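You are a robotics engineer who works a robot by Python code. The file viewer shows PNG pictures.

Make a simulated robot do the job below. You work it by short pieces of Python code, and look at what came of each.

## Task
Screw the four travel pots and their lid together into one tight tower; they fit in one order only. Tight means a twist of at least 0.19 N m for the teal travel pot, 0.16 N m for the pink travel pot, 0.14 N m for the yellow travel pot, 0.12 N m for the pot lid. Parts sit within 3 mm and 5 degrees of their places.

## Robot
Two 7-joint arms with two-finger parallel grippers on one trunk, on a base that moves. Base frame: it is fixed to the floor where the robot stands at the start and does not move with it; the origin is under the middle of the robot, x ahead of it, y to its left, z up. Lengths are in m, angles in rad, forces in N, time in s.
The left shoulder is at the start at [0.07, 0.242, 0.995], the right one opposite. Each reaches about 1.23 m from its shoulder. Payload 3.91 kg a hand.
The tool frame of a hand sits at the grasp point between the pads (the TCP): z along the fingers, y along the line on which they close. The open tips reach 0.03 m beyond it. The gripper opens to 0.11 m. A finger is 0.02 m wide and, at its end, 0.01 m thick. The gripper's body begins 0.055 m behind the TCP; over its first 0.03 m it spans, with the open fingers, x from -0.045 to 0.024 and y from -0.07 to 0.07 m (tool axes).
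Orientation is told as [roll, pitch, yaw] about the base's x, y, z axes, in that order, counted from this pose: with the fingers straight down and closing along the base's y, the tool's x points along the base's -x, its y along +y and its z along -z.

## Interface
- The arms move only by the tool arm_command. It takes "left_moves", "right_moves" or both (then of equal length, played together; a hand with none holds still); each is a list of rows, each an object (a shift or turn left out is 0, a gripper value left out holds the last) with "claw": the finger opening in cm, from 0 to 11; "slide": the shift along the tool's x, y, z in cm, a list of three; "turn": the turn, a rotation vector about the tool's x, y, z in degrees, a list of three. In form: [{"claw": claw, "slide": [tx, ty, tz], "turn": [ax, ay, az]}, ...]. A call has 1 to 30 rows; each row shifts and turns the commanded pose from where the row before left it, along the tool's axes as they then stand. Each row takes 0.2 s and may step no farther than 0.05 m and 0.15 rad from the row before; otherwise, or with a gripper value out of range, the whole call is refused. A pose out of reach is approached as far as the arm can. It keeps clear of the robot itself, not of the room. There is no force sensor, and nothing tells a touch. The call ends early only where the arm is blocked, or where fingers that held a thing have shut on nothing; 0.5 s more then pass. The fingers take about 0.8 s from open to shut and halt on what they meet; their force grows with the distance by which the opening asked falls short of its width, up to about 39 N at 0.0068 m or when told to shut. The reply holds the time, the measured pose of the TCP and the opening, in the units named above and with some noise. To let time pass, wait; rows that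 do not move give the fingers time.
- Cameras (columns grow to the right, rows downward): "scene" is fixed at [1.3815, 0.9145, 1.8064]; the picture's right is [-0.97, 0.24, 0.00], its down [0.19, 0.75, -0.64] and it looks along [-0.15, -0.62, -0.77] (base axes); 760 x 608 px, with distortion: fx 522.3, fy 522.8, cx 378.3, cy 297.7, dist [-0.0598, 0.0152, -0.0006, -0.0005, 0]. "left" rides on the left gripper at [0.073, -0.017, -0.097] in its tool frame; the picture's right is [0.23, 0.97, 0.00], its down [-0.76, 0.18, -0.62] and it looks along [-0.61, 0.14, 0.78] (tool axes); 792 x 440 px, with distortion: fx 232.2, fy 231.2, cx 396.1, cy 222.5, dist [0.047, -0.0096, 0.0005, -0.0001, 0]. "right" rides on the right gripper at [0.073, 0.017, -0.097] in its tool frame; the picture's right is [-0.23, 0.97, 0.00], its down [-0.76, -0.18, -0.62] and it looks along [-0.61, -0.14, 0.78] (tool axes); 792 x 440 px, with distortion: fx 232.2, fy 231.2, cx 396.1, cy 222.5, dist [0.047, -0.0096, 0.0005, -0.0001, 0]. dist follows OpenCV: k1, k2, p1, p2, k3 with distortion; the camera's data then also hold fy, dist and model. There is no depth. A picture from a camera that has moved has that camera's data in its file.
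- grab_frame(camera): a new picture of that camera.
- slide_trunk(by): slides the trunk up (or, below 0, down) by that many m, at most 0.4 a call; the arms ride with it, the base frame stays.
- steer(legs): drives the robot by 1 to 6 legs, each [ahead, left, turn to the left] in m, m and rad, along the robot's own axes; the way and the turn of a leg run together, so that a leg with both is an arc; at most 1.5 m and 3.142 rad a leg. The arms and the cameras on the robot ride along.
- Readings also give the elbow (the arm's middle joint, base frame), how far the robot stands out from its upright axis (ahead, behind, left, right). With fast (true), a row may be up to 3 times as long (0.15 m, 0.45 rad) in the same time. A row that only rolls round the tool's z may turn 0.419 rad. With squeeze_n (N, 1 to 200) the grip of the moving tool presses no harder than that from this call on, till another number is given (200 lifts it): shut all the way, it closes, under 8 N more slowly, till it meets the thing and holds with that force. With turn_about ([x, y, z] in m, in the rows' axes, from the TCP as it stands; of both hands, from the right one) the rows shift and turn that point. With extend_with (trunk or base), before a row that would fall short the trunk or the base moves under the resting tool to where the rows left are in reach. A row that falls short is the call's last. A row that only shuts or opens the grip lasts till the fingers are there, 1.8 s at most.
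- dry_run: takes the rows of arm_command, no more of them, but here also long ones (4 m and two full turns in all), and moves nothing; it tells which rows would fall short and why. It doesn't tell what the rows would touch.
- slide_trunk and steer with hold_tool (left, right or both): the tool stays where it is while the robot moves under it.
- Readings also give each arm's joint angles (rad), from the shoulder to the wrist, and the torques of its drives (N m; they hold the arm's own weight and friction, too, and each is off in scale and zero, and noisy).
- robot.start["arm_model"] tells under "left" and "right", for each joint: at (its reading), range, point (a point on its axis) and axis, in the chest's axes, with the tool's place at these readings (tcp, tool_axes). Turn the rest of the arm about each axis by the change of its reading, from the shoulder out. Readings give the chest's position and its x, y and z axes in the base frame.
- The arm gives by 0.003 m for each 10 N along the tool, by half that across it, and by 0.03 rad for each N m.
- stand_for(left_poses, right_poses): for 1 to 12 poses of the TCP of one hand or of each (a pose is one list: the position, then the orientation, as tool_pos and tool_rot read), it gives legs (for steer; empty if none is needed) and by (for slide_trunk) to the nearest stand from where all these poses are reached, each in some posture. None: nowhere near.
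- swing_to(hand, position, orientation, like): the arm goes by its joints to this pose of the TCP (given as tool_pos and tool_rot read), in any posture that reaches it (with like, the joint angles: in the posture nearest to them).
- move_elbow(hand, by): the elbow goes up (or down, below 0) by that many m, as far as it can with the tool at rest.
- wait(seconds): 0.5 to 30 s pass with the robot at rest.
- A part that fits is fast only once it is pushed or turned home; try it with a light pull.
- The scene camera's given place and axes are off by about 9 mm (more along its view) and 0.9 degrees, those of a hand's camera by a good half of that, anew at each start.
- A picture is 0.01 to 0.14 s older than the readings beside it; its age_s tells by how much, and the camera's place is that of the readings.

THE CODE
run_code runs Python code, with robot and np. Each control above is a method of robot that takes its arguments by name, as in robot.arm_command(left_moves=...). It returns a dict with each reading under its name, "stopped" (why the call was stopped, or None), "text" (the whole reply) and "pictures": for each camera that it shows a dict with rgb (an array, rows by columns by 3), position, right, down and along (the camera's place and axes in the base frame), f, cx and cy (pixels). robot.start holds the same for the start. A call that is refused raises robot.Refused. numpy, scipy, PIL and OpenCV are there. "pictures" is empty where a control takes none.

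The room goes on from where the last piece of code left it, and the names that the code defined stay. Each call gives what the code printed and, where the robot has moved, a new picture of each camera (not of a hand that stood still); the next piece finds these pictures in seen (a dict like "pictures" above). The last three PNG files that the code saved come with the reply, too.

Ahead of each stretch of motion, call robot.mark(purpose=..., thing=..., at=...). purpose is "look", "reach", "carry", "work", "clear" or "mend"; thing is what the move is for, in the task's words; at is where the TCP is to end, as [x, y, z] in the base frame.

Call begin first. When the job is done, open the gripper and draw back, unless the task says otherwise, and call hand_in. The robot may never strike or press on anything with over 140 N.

Request:
begin()

```text
The code runs in /workdir/runs/start0.
time_s: 0.0
left_tool_pos: [0.7121, 0.2346, 1.0618]
left_tool_rot: [0.002, 0.002, 0.0]
left_grip_width: 0.11
left_joint angles: [1.641, 0.822, -1.141, 1.855, -1.384, 2.012, -2.056]
left_joint torques: [31.31, 2.05, 12.57, -2.06, -0.41, -0.22, 0.38]
left_elbow: [0.4589, 0.6177, 1.0412]
right_tool_pos: [0.6377, -0.3925, 1.0839]
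right_tool_rot: [-0.001, 0.002, 0.0]
right_grip_width: 0.1101
right_joint angles: [1.759, 1.136, -1.22, 1.957, -1.286, 2.012, -2.244]
right_joint torques: [24.6, -7.25, 14.54, -2.27, -0.01, -0.04, -0.2]
right_elbow: [0.3199, -0.717, 1.0536]
trunk travel left (down, up): [-0.44, 0.5]
robot x, y, heading: [0.001, -0.0027, 0.005]
stands out: [0.775, 0.27, 0.709, 0.811]
chest position: [0.0082, -0.0014, 0.9938]
chest axes: [[1.0, 0.0, -0.0088], [0.0, 1.0, 0.001], [0.0088, -0.001, 1.0]]
at 0 s; pictures: scene, right, left
```

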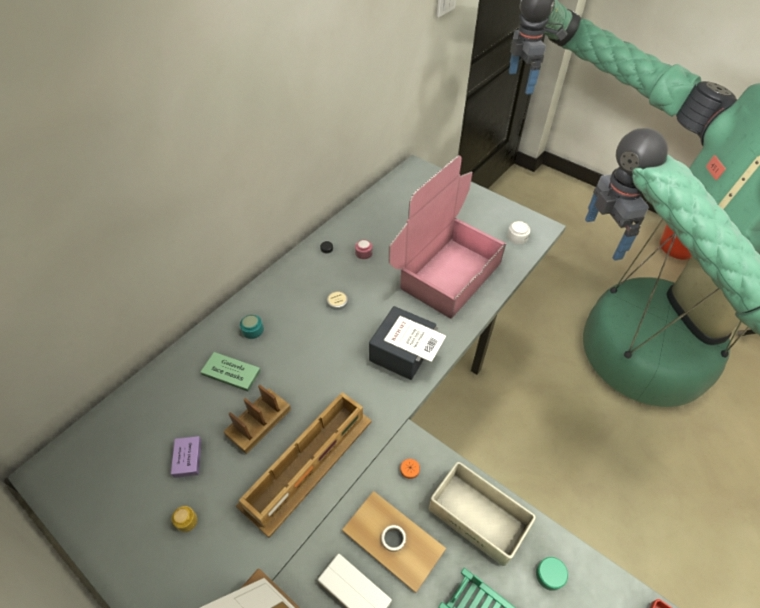

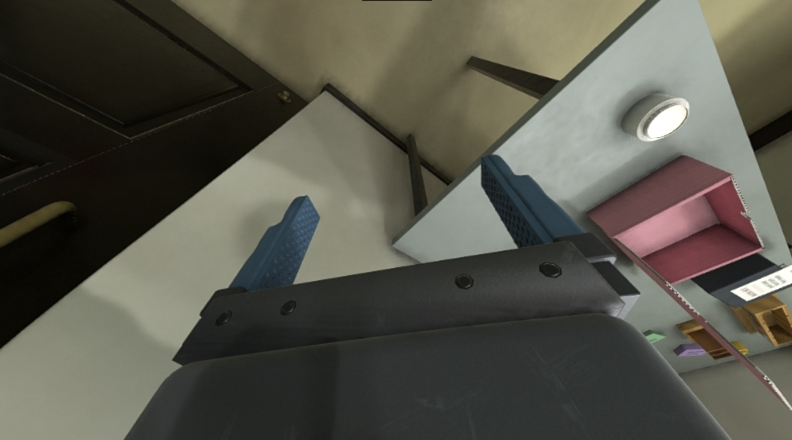

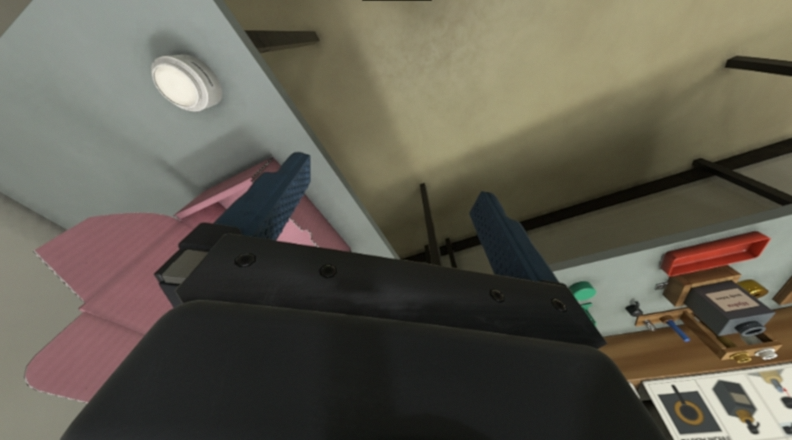

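```python
import numpy as np, cv2, json
from PIL import Image
S=robot.start
print(S.keys())
print(S['arm_model'])
for k,p in S['pictures'].items():
    print(k,{a:b for a,b in p.items() if a!='rgb'})
im=S['pictures']['scene']['rgb']
Image.fromarray(im).resize((1520,1216),Image.LANCZOS).save('s.png')
Image.fromarray(im[200:360,220:400]).resize((1080,960),Image.BICUBIC).save('s1.png')
```

```text
dict_keys(['stopped', 'text', 'time_s', 'left_tool_pos', 'left_tool_rot', 'left_grip_width', 'left_joint angles', 'left_joint torques', 'left_elbow', 'right_tool_pos', 'right_tool_rot', 'right_grip_width', 'right_joint angles', 'right_joint torques', 'right_elbow', 'trunk travel left (down, up)', 'robot x, y, heading', 'stands out', 'chest position', 'chest axes', 'pictures', 'arm_model'])
{'left': {'at': [1.64061, 0.82188, -1.14092, 1.85511, -1.38335, 2.01202, -2.05687], 'range': [[-1.15192, 2.96706], [-0.40143, 2.56563], [-2.56563, 2.56563], [0.03491, 2.51327], [-2.86234, 2.86234], [-2.00713, 2.00713], [-3.00197, 3.00197]], 'point': [[0.0613, 0.1569, 0.0011], [0.0613, 0.2435, 0.001], [0.1714, 0.3624, 0.0096], [0.4518, 0.6167, 0.0469], [0.5489, 0.5087, 0.1231], [0.6898, 0.2374, 0.2707], [0.6908, 0.2374, 0.2157]], 'axis': [[0.0, -1.0, 0.001], [-0.0784, 0.001, 0.9969], [-0.6788, -0.7324, -0.0526], [0.3756, -0.2847, -0.882], [-0.4152, 0.7991, -0.4347], [0.884, 0.4672, 0.0143], [-0.0166, 0.0008, 0.9999]], 'slides': [False, False, False, False, False, False, False], 'tcp': [0.693, 0.2372, 0.0807], 'tool_axes': [[-0.9999, -0.0001, -0.0166], [-0.0001, 1.0, -0.0008], [0.0166, -0.0008, -0.9999]]}, 'right': {'at': [1.75912, 1.13603, -1.21964, 1.95582, -1.28578, 2.01219, -2.24397], 'range': [[-1.15192, 2.96706], [-0.40143, 2.56563], [-2.56563, 2.56563], [0.03491, 2.51327], [-2.86234, 2.86234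], [-2.00713, 2.00713], [-3.00197, 3.00197]], 'point': [[0.0613, -0.1548, 0.0014], [0.0613, -0.2415, 0.0015], [0.1283, -0.3886, 0.0151], [0.3131, -0.7172, 0.0653], [0.4269, -0.6299, 0.1448], [0.6158, -0.3896, 0.2926], [0.6167, -0.3897, 0.2377]], 'axis': [[0.0, -1.0, 0.001], [0.1959, -0.001, -0.9806], [0.4131, -0.9069, 0.0834], [-0.4898, -0.144, 0.8598], [0.5564, 0.7076, 0.4355], [-0.7818, 0.6233, -0.014], [0.0166, -0.0015, -0.9999]], 'slides': [False, False, False, False, False, False, False], 'tcp': [0.619, -0.3899, 0.1027], 'tool_axes': [[-0.9999, -0.0001, -0.0166], [-0.0001, 1.0, -0.0015], [0.0166, -0.0015, -0.9999]]}}
scene {'position': array([1.3815, 0.9145, 1.8064]), 'right': array([-0.9702,  0.2422,  0.    ]), 'down': array([ 0.1864,  0.7466, -0.6386]), 'along': array([-0.1547, -0.6196, -0.7695]), 'f': 522.3, 'cx': 378.3, 'cy': 297.7, 'fy': 522.8, 'dist': array([-0.0598,  0.0152, -0.0006, -0.0005,  0.    ]), 'model': 'radial', 'age_s': 0.099}
right {'position': array([ 0.5638, -0.3759,  1.1805]), 'right': array([ 0.2252,  0.9743, -0.0014]), 'down': array([ 0.7624, -0.1753,  0.6229]), 'along': array([ 0.6067, -0.1413, -0.7823]), 'f': 232.2, 'cx': 396.1, 'cy': 222.5, 'fy': 231.2, 'dist': array([ 0.047 , -0.0096,  0.0005, -0.0001,  0.    ]), 'model': 'radial', 'age_s': 0.013}
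left {'position': array([0.6382, 0.217 , 1.1596]), 'right': array([-2.272e-01,  9.738e-01,  3.000e-04]), 'down': array([0.7617, 0.1776, 0.6232]), 'along': array([ 0.6069,  0.1418, -0.782 ]), 'f': 232.2, 'cx': 396.1, 'cy': 222.5, 'fy': 231.2, 'dist': array([ 0.047 , -0.0096,  0.0005, -0.0001,  0.    ]), 'model': 'radial', 'age_s': 0.021}
at 0 s; pictures: s.png, s1.png
```

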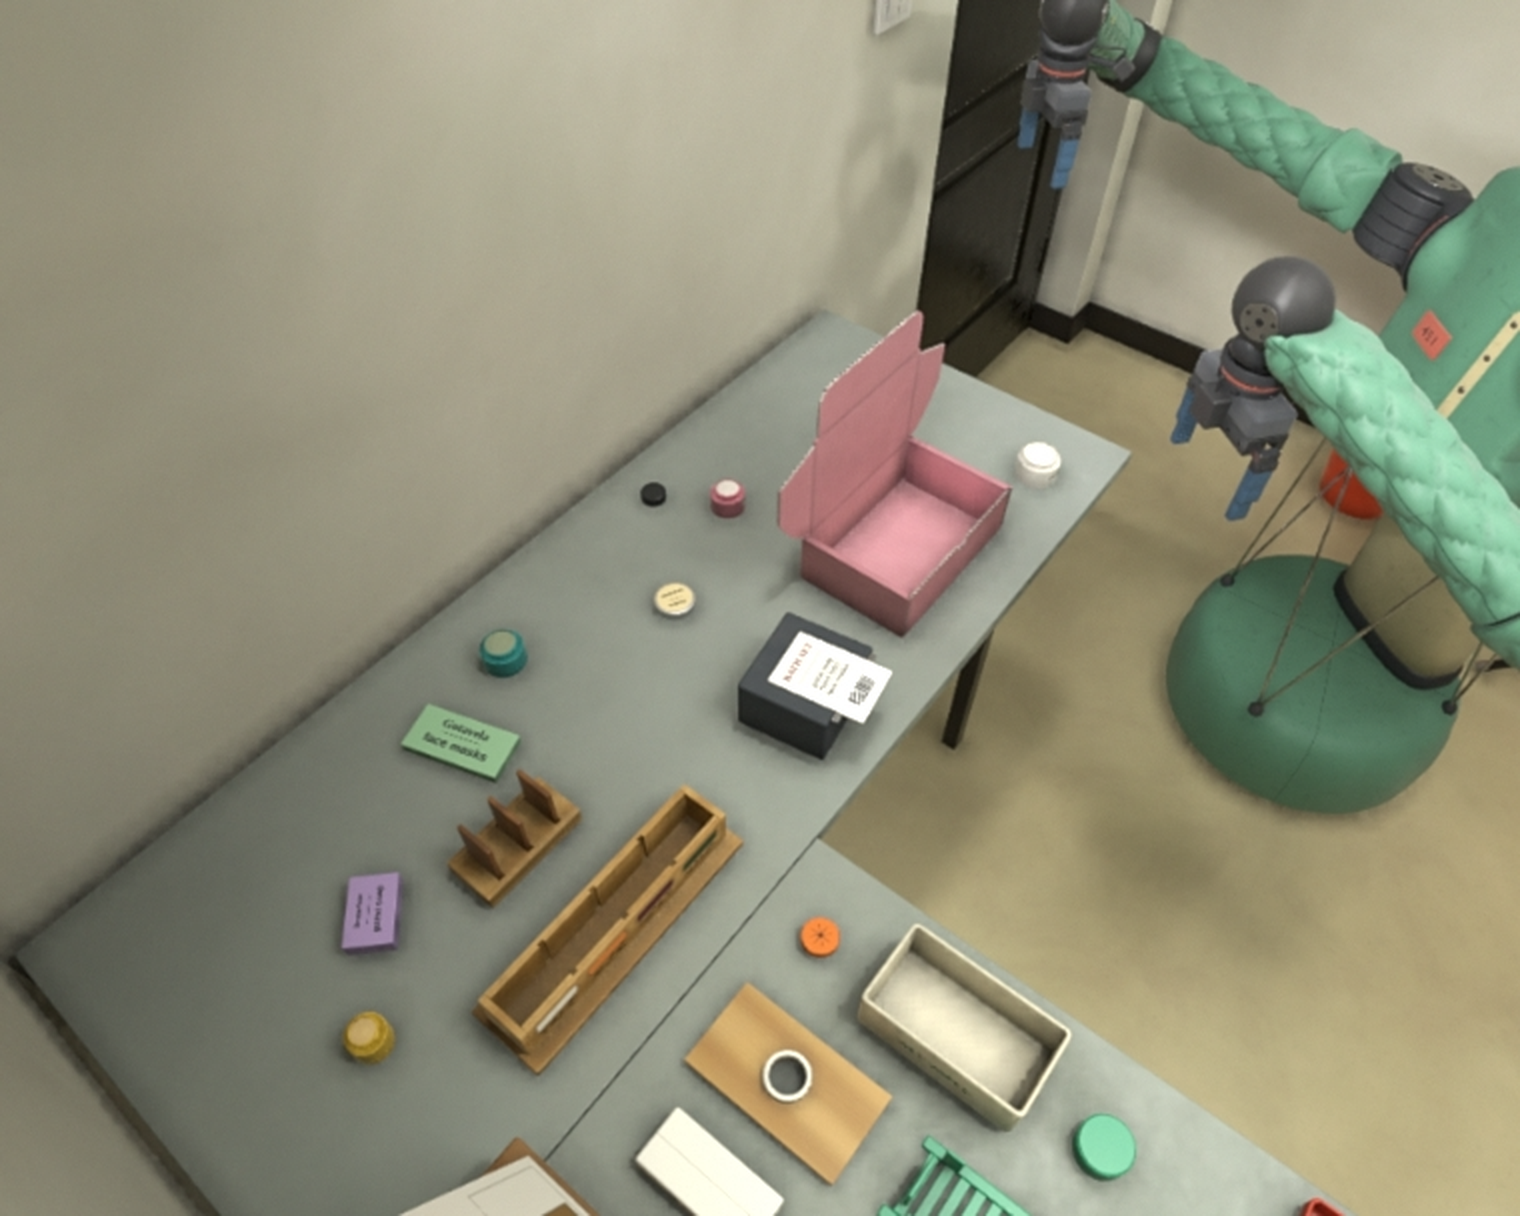

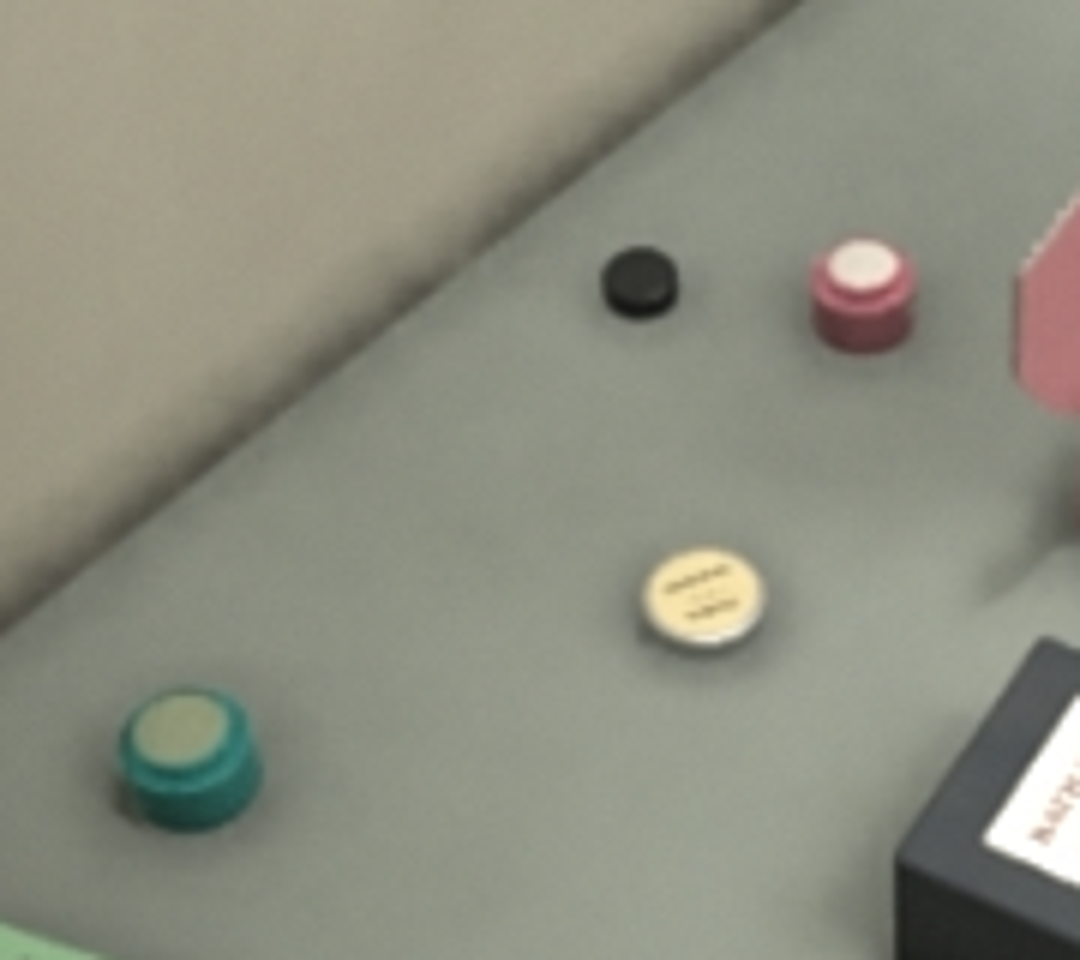

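```python
from scipy.spatial.transform import Rotation as Rot
def K(p): return np.array([[p['f'],0,p['cx']],[0,p['fy'],p['cy']],[0,0,1.]])
def Rc(p):
    M=np.array([p['right'],p['down'],p['along']]).T
    U,_,V=np.linalg.svd(M); return U@V
def ray(p,uv):
    n=cv2.undistortPointsIter(np.array([[uv]],float),K(p),np.array(p['dist']),None,None,(3,100,1e-9))[0,0]
    d=Rc(p)@np.array([n[0],n[1],1.]); return np.array(p['position']),d/np.linalg.norm(d)
def onz(p,uv,z):
    o,d=ray(p,uv); return o+d*(z-o[2])/d[2]
def proj(p,X):
    X=np.atleast_2d(np.array(X,float)); Xc=(X-np.array(p['position']))@Rc(p)
    uv,_=cv2.projectPoints(Xc,np.zeros(3),np.zeros(3),K(p),np.array(p['dist'])); return uv[:,0]
def tri(obs):
    A=np.zeros((3,3));b=np.zeros(3)
    rs=[ray(p,uv) for p,uv in obs]
    for o,d in rs:
        M=np.eye(3)-np.outer(d,d);A+=M;b+=M@o
    X=np.linalg.solve(A,b)
    return X,[np.linalg.norm(np.cross(X-o,d)) for o,d in rs]
def crop(p,x0,y0,x1,y1,s,name=None):
    im=Image.fromarray(p['rgb'][y0:y1,x0:x1]).resize(((x1-x0)*s,(y1-y0)*s),Image.BICUBIC)
    if name: im.save(name)
    return im
P=S['pictures']
print(tri([(P['scene'],(519.5,228)),(P['left'],(176,83)),(P['right'],(666,121))]))
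print(tri([(P['scene'],(412,155.5)),(P['right'],(392,245))]))
a=crop(P['left'],130,30,250,130,6); b=crop(P['right'],600,70,720,170,6); c=crop(P['scene'],490,205,550,255,12); d=crop(P['scene'],155,493,215,543,12)
W=Image.new('RGB',(1440,1200)); W.paste(a,(0,0));W.paste(b,(720,0));W.paste(c,(0,600));W.paste(d,(720,600));W.save('w.png')
```

```text
(array([ 0.74580053, -0.02862448,  0.82399664]), [np.float64(0.0037248329094198085), np.float64(0.0026624076998059145), np.float64(0.0015169112784076163)])
(array([ 0.92450536, -0.46775046,  0.79190099]), [np.float64(0.003508640793397065), np.float64(0.003508640793396887)])
at 0 s; pictures: w.png
```

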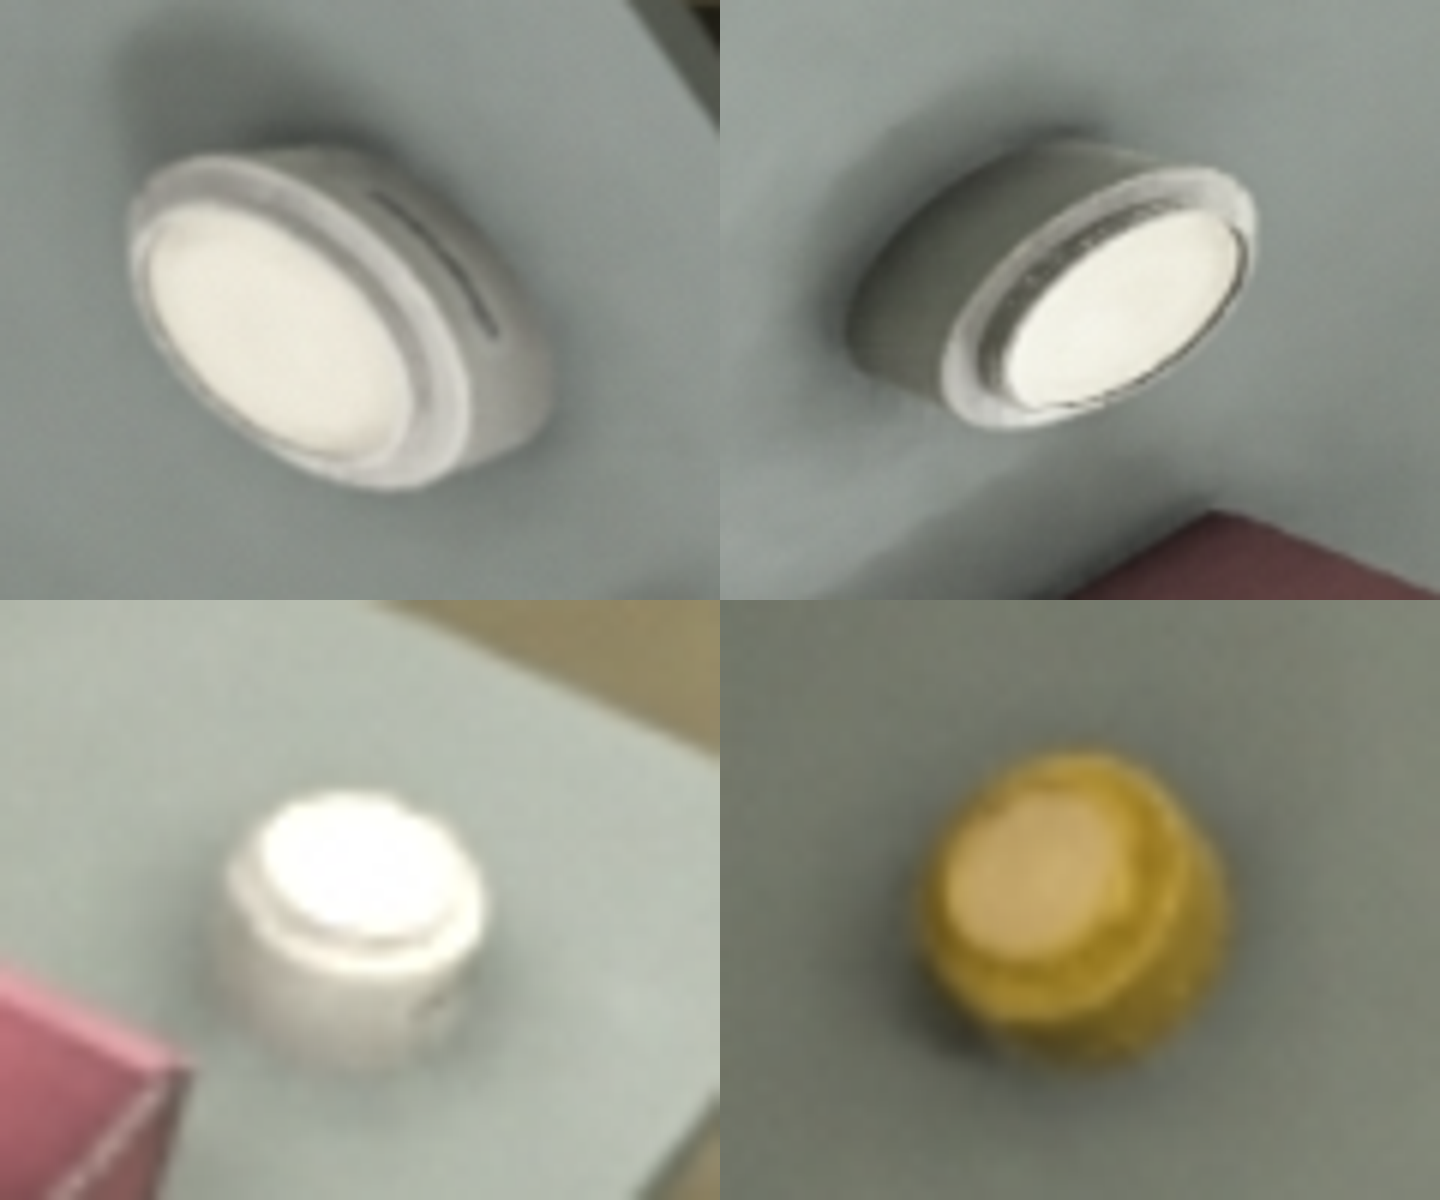

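```python
def avg_frames(cam,n=6):
    fs=[robot.grab_frame(camera=cam)['pictures'][cam] for _ in range(n)]
    p=dict(fs[-1]); p['rgb']=np.mean([f['rgb'].astype(float) for f in fs],0).round().astype(np.uint8)
    for k in ['position','right','down','along']: p[k]=np.mean([f[k] for f in fs],0)
    return p
sc=avg_frames('scene',8)
def topmap(p,z,x0,x1,y0,y1,res,grid=0.1):
    xs=np.arange(x1,x0,-res); ys=np.arange(y1,y0,-res)
    X,Y=np.meshgrid(xs,ys,indexing='ij'); pts=np.stack([X,Y,np.full_like(X,z)],-1).reshape(-1,3)
    uv=proj(p,pts).reshape(len(xs),len(ys),2).astype(np.float32)
    out=cv2.remap(p['rgb'],uv[...,0],uv[...,1],cv2.INTER_CUBIC)
    out=np.ascontiguousarray(out)
    for x in np.arange(np.ceil(x0/grid)*grid,x1,grid):
        r=int((x1-x)/res); cv2.line(out,(0,r),(out.shape[1],r),(90,90,255),1); cv2.putText(out,'%.2f'%x,(2,r-2),0,0.4,(255,255,0),1)
    for y in np.arange(np.ceil(y0/grid)*grid,y1,grid):
        c=int((y1-y)/res); cv2.line(out,(c,0),(c,out.shape[0]),(90,90,255),1); cv2.putText(out,'%.2f'%y,(c+2,12),0,0.4,(255,255,0),1)
    return out
Image.fromarray(topmap(sc,0.79,0.3,2.1,-0.7,1.1,0.0015)).save('top.png')
for n,uv,z in [('white',(519.5,228),.824),('teal',(250,321.5),.824),('pink',(363.5,244),.824),('yellow',(181,515.5),.824),('lid',(326.3,246),.80),('balm',(337,299),.81)]:
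    print(n,onz(sc,uv,z))
for uv in [(412,155.5),(565,227),(410,418),(7,481),(668,606),(273,579)]: print(uv,onz(sc,uv,0.79))
```

```text
white [ 0.7445457  -0.02459024  0.824     ]
teal [1.49585056 0.12096468 0.824     ]
pink [ 1.17725589 -0.06692044  0.824     ]
yellow [1.66238879 0.54081592 0.824     ]
lid [ 1.2725564  -0.10802658  0.8       ]
balm [1.28137542 0.09152213 0.81      ]
(412, 155.5) [ 0.92288475 -0.46524798  0.79      ]
(565, 227) [ 0.59207975 -0.02977897  0.79      ]
(410, 418) [1.19223244 0.4352757  0.79      ]
(7, 481) [2.01681696 0.38000777 0.79      ]
(668, 606) [0.85671173 0.89424911 0.79      ]
(273, 579) [1.51478133 0.67890462 0.79      ]
at 0 s; pictures: top.png
```

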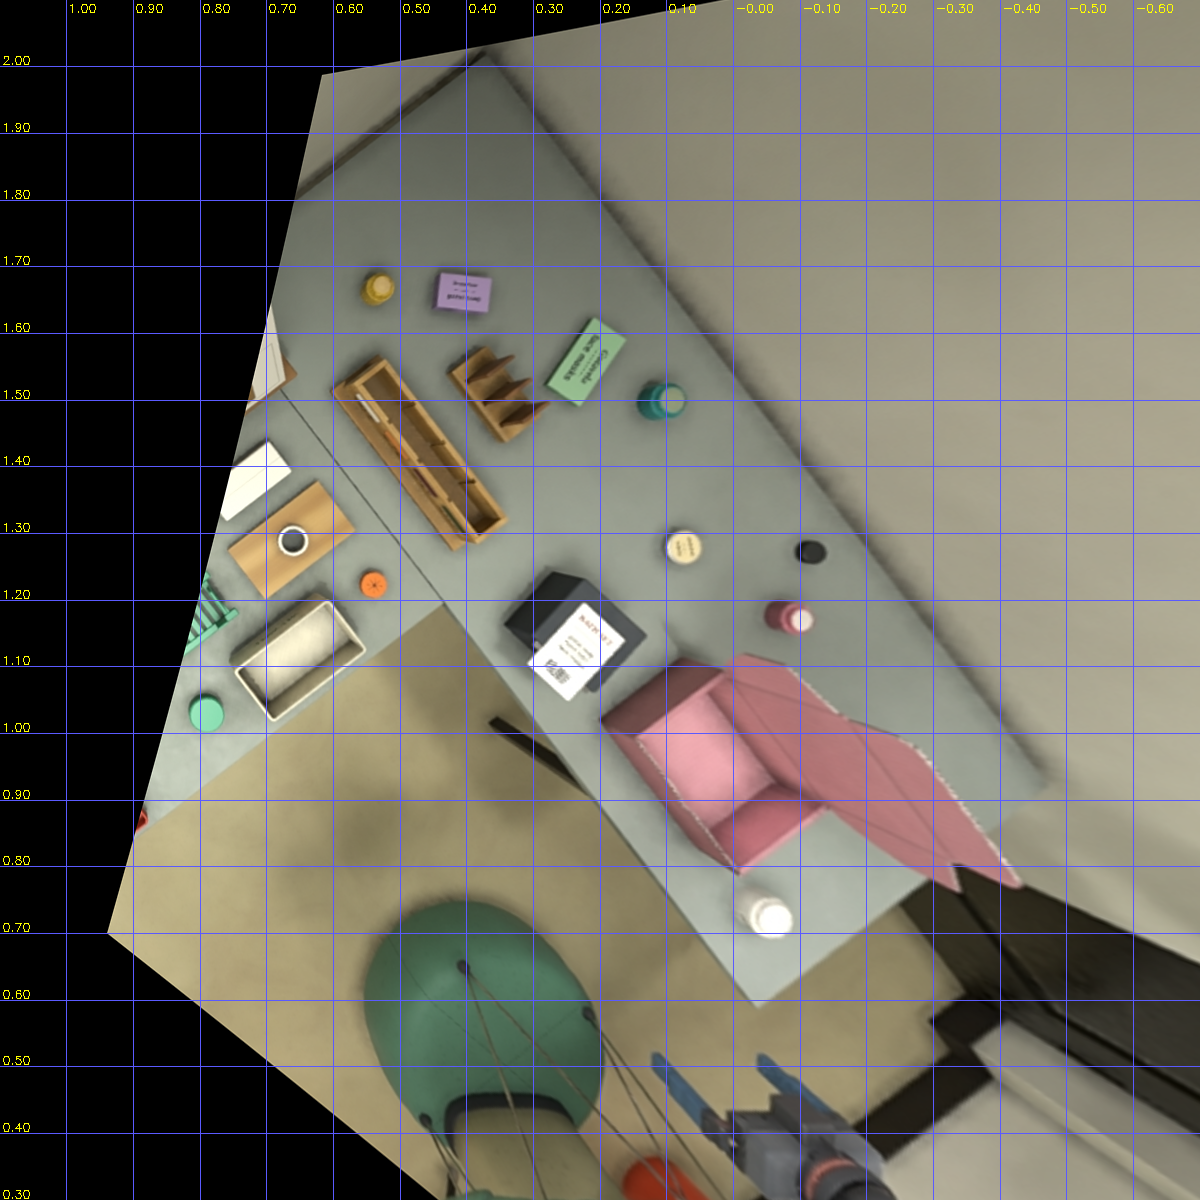

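```python
L0=avg_frames('left',8); R0=avg_frames('right',8); sc0=sc
a=crop(sc,570,120,690,270,7); b=crop(sc,490,0,590,110,8)
W=Image.new('RGB',(1640,1050)); W.paste(a,(0,0));W.paste(b,(840,0));W.save('w.png')
crop(L0,0,0,792,440,2,'l.png');crop(R0,0,0,792,440,2,'r.png')
```

```text
at 0 s; pictures: w.png, l.png, r.png
```

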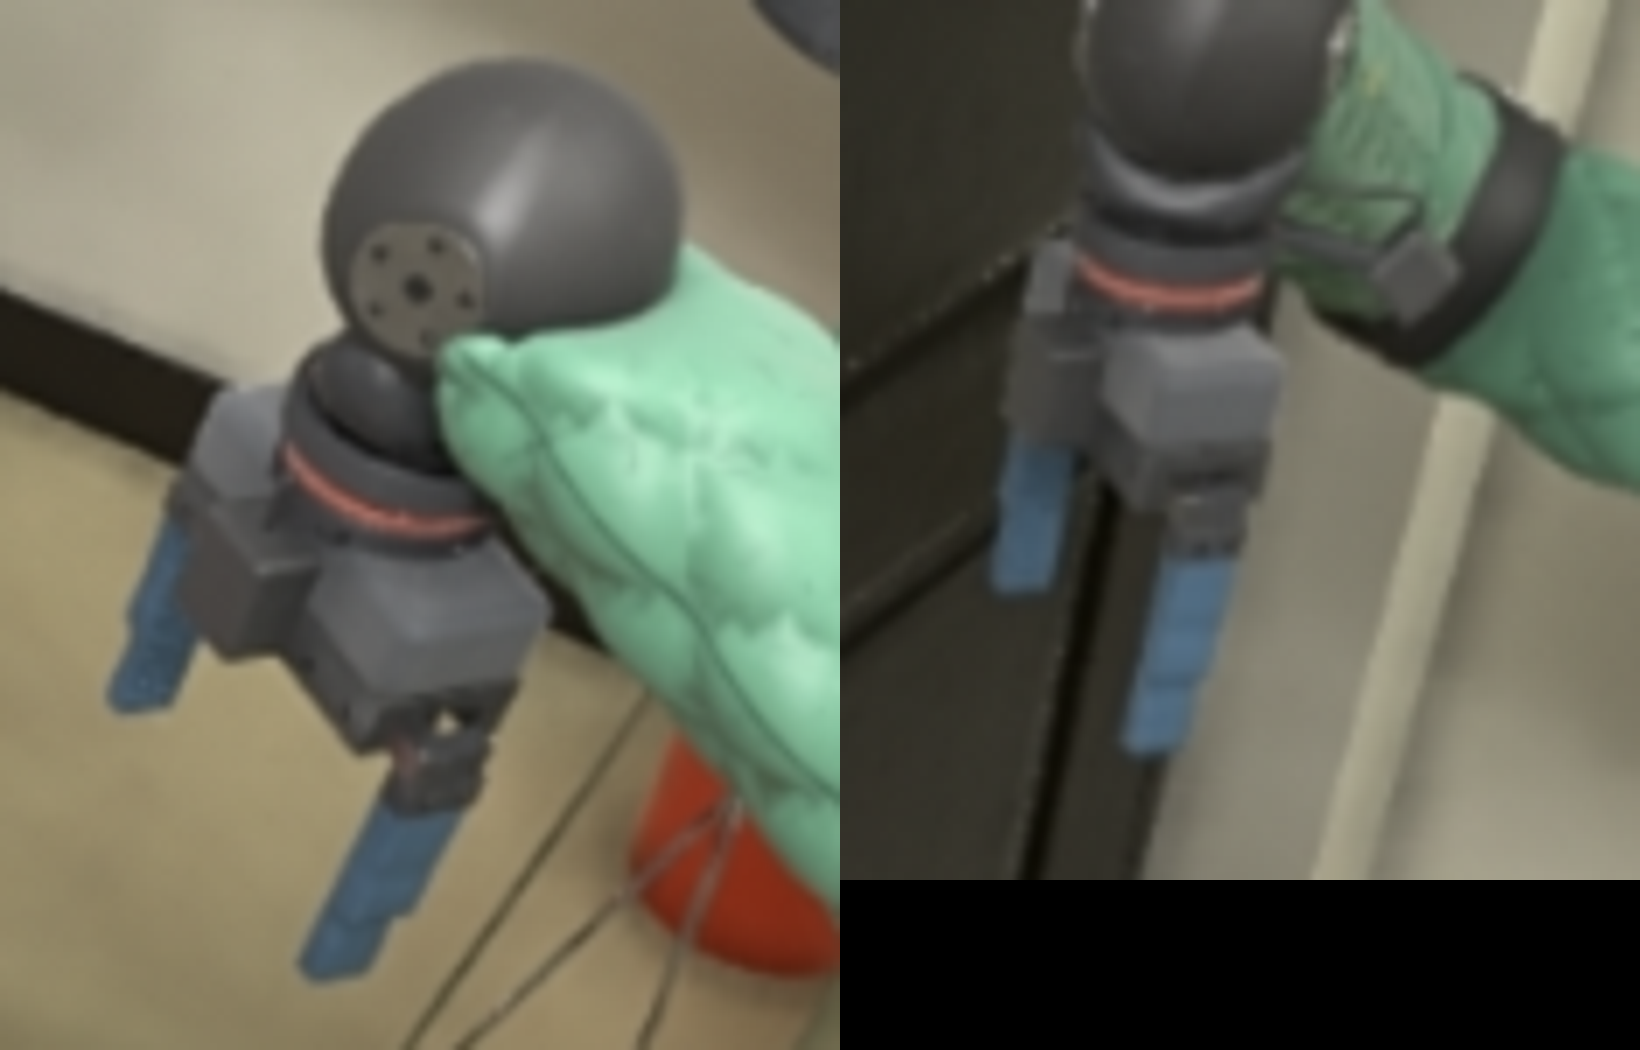

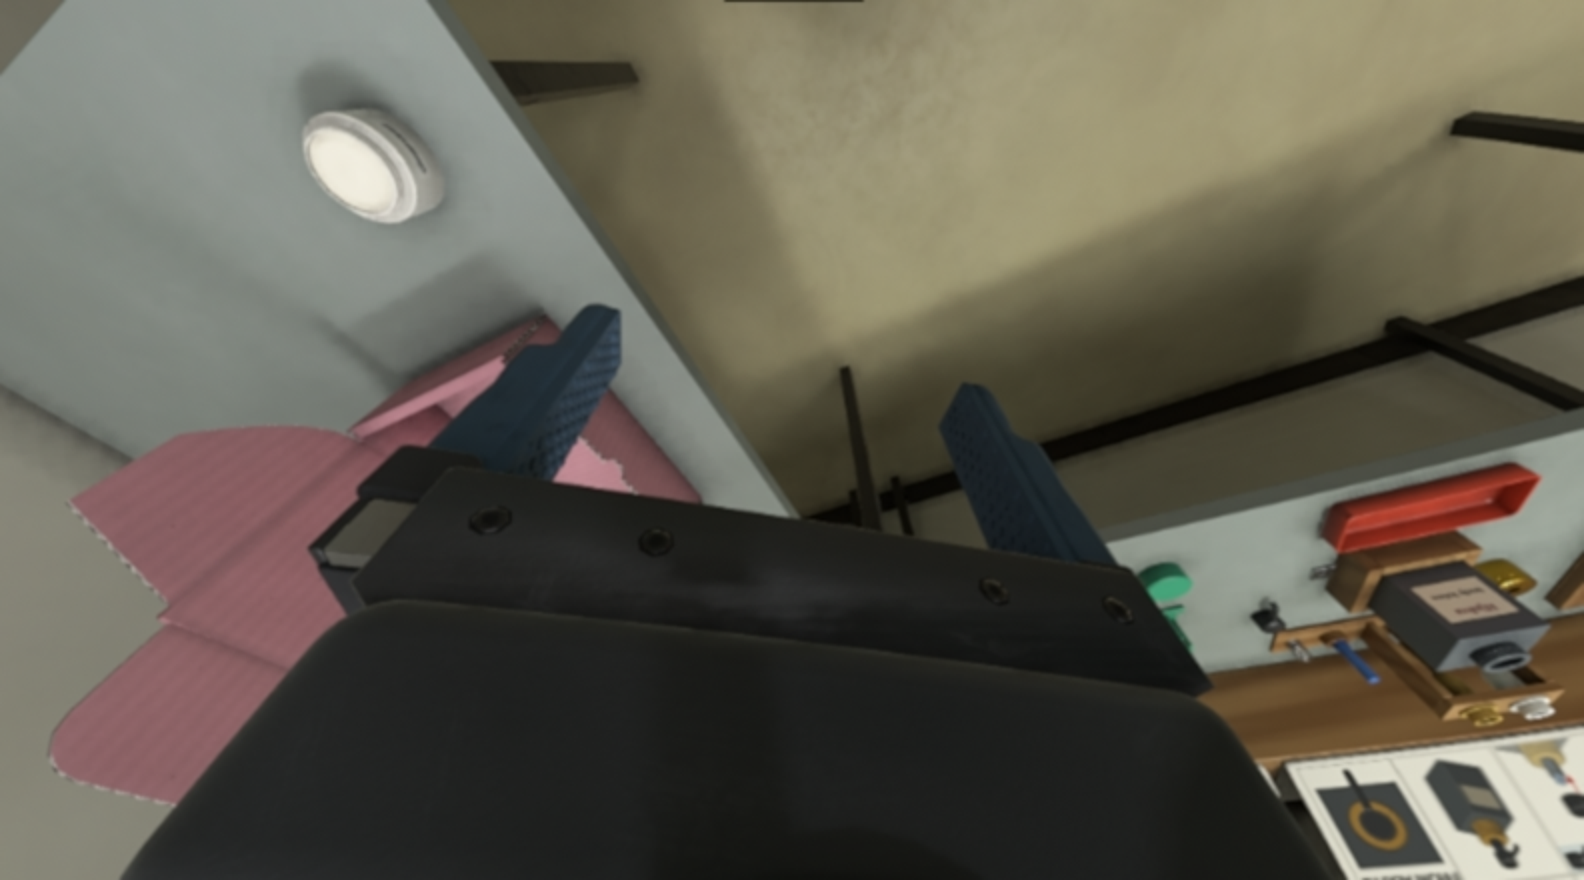

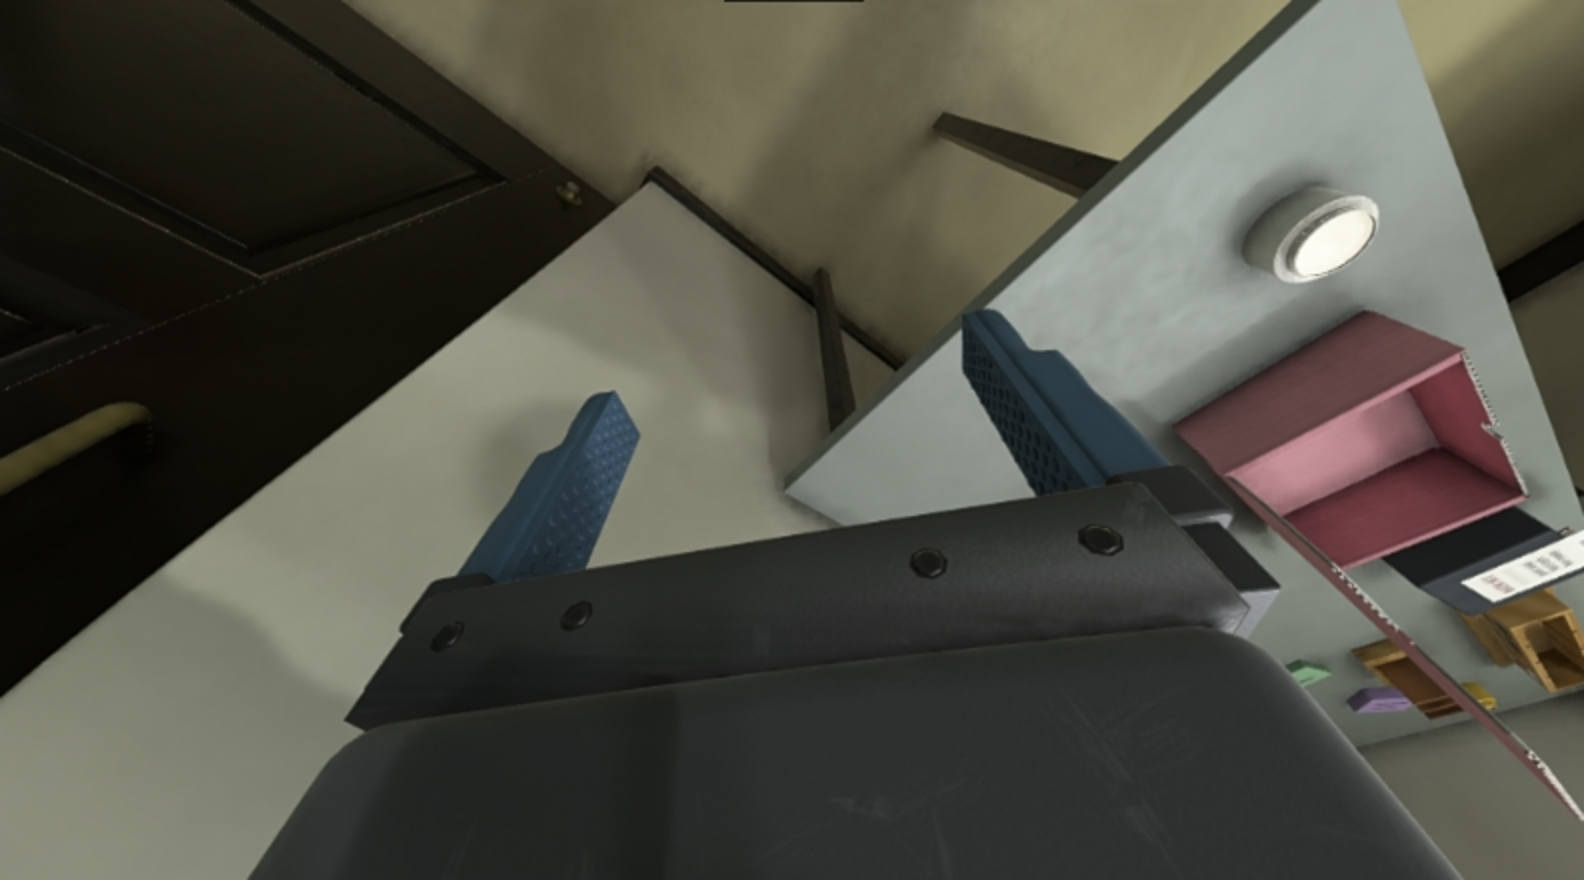

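```python
R_DOWN=np.diag([-1.,1,-1])
def rotm(rpy): return Rot.from_euler('xyz',rpy).as_matrix()@R_DOWN
def rpy(M): return Rot.from_matrix(M@R_DOWN.T).as_euler('xyz')
h=lambda x,y:((x+.5)/2-.5,(y+.5)/2-.5)
print('box front-near top',tri([(sc,h(1011,488)),(R0,h(1466,349))]))
print('box front-far top',tri([(sc,h(909,601)),(R0,h(1529,497))]))
print('box back-near top',tri([(sc,h(912,437)),(R0,h(1226,476)),(L0,h(352,433))]))
print('side flap tip',tri([(sc,h(943,345)),(L0,h(72,500))]))
print('top flap corner',tri([(sc,h(919,313)),(L0,h(50,755))]))
print('lid top corner',tri([(sc,h(921,355)),(L0,h(163,618))]))
print('printer corner',tri([(sc,h(789,614)),(R0,h(1465,613))]))
# fingertips
for nm,p in (('left',L0),('right',R0)):
    T=np.array(S[nm+'_tool_pos']);M=rotm(S[nm+'_tool_rot'])
    for sy in(-1,1):
        for sx in (-1,1): print(nm,sx,sy,proj(p,T+M@np.array([sx*.01,sy*.055,.03]))*2+.5)
def circ(c,r,z,n=90):
    t=np.linspace(0,2*np.pi,n); return np.stack([c[0]+r*np.cos(t),c[1]+r*np.sin(t),np.full(n,z)],1)
def overlay(p,curves,box,s,name=None,col=(255,0,0)):
    x0,y0,x1,y1=box; im=np.array(crop(p,x0,y0,x1,y1,s))
    for c in curves:
        uv=(proj(p,c)-[x0,y0]+.5)*s-.5
        for q in uv:
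            if abs(q).max()<1e4: cv2.circle(im,(int(round(q[0])),int(round(q[1]))),1,col,-1)
    im=Image.fromarray(im)
    if name: im.save(name)
    return im
def side(ims,name='w.png'):
    W=Image.new('RGB',(sum(i.width for i in ims),max(i.height for i in ims)));x=0
    for i in ims: W.paste(i,(x,0));x+=i.width
    W.save(name)
cw,_=tri([(L0,(176.3,84.5)),(R0,(666.2,120.8))]);print(cw,_)
ims=[]
for p,uv,box in((L0,(176.3,84.5),(130,30,250,130)),(R0,(666.2,120.8),(600,70,720,170))):
    c=onz(p,uv,.826);print(c)
    ims.append(overlay(p,[circ(c,.021,.826),circ(c,.029,.818),circ(c,.029,.79)],box,6))
side(ims)
```

```text
box front-near top (array([0.83094804, 0.05742259, 0.86198752]), [np.float64(0.001305461010758908), np.float64(0.0013054610107588046)])
box front-far top (array([1.01994147, 0.20363094, 0.86024789]), [np.float64(0.00029744622591563547), np.float64(0.0002974462259157496)])
box back-near top (array([ 0.92757597, -0.06275054,  0.86537788]), [np.float64(0.004421179759452595), np.float64(0.0038364807173007815), np.float64(0.003243736351200845)])
side flap tip (array([ 0.88568512, -0.08995472,  0.98782329]), [np.float64(0.000865849915383048), np.float64(0.0008658499153831522)])
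top flap corner (array([ 0.94544661, -0.04514557,  1.07682295]), [np.float64(0.0009438217700078613), np.float64(0.000943821770007903)])
lid top corner (array([ 0.93433519, -0.04743374,  1.01571638]), [np.float64(0.0018411564002708883), np.float64(0.0018411564002707814)])
printer corner (array([1.1684303 , 0.2080468 , 0.88671462]), [np.float64(0.00044867222861417105), np.float64(0.00044867222861438296)])
left -1 -1 [[614.53744214 373.55073108]]
left 1 -1 [[613.81520917 313.60976774]]
left -1 1 [[942.39080646 437.34792465]]
left 1 1 [[969.26482197 389.11401805]]
right -1 -1 [[644.74055192 438.66469004]]
right 1 -1 [[617.95579236 390.14914179]]
right -1 1 [[975.42772672 375.53487855]]
right 1 1 [[976.71862909 315.2297195 ]]
[ 0.74730682 -0.03057478  0.82513107] [np.float64(0.0012631886295679583), np.float64(0.00126318862956777)]
[ 0.74834059 -0.0304072   0.826     ]
[ 0.74545415 -0.03175656  0.826     ]
at 0 s; pictures: w.png
```

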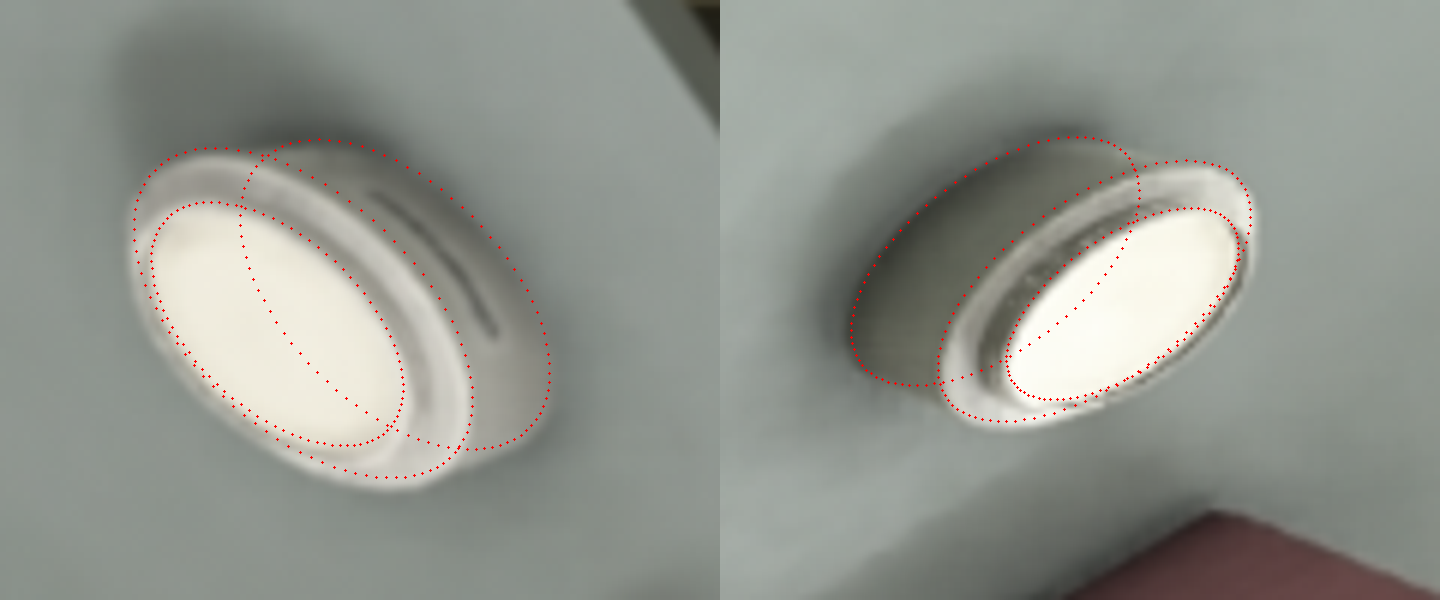

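```python
def boxc(T,M,x,y,z,n=14):
    cs=[]
    lim=[x,y,z]
    for ax in range(3):
        o=[i for i in range(3) if i!=ax]
        for a in lim[o[0]]:
            for b in lim[o[1]]:
                q=np.zeros((n,3));q[:,ax]=np.linspace(*lim[ax],n);q[:,o[0]]=a;q[:,o[1]]=b
                cs.append(T+q@M.T)
    return cs
ims=[]
for nm,box,s in(('left',(570,160,670,270),8),('right',(490,0,590,110),8)):
    T=np.array(S[nm+'_tool_pos']);M=rotm(S[nm+'_tool_rot']); sy=-1 if nm=='left' else 1
    cs=boxc(T,M,(-.01,.01),(.055,.065),(0,.03),5)+boxc(T,M,(-.01,.01),(-.065,-.055),(0,.03),5)+boxc(T,M,(-.024,.024),(-.055,.055),(-.055,-.1))+boxc(T,M,(-.045,-.024),(-.018,.018),(-.07,-.1))+[T+np.array([[.073,sy*.017,-.097]])@M.T]
    ims.append(overlay(sc,cs,box,s))
side(ims)
rs=[robot.grab_frame(camera='left') for _ in range(5)]
print(rs[0].keys()); print(rs[0]['text'])
for r in rs: print(r.get('left_tool_pos'),r.get('left_tool_rot'),r.get('robot x, y, heading'),r.get('left_joint torques'),r['pictures']['left']['position'])
r=robot.dry_run(left_moves=[{'slide':[0,0,10]}]);print(r)
```

```text
dict_keys(['stopped', 'text', 'taken', 'pictures'])
taken
None None None None [0.6382 0.217  1.1596]
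None None None None [0.6382 0.217  1.1596]
None None None None [0.6382 0.217  1.1596]
None None None None [0.6382 0.217  1.1596]
None None None None [0.6382 0.217  1.1596]
{'stopped': None, 'text': 'every row is in reach', 'every row is in reach': '', 'pictures': {}}
at 0 s; pictures: scene, w.png
```

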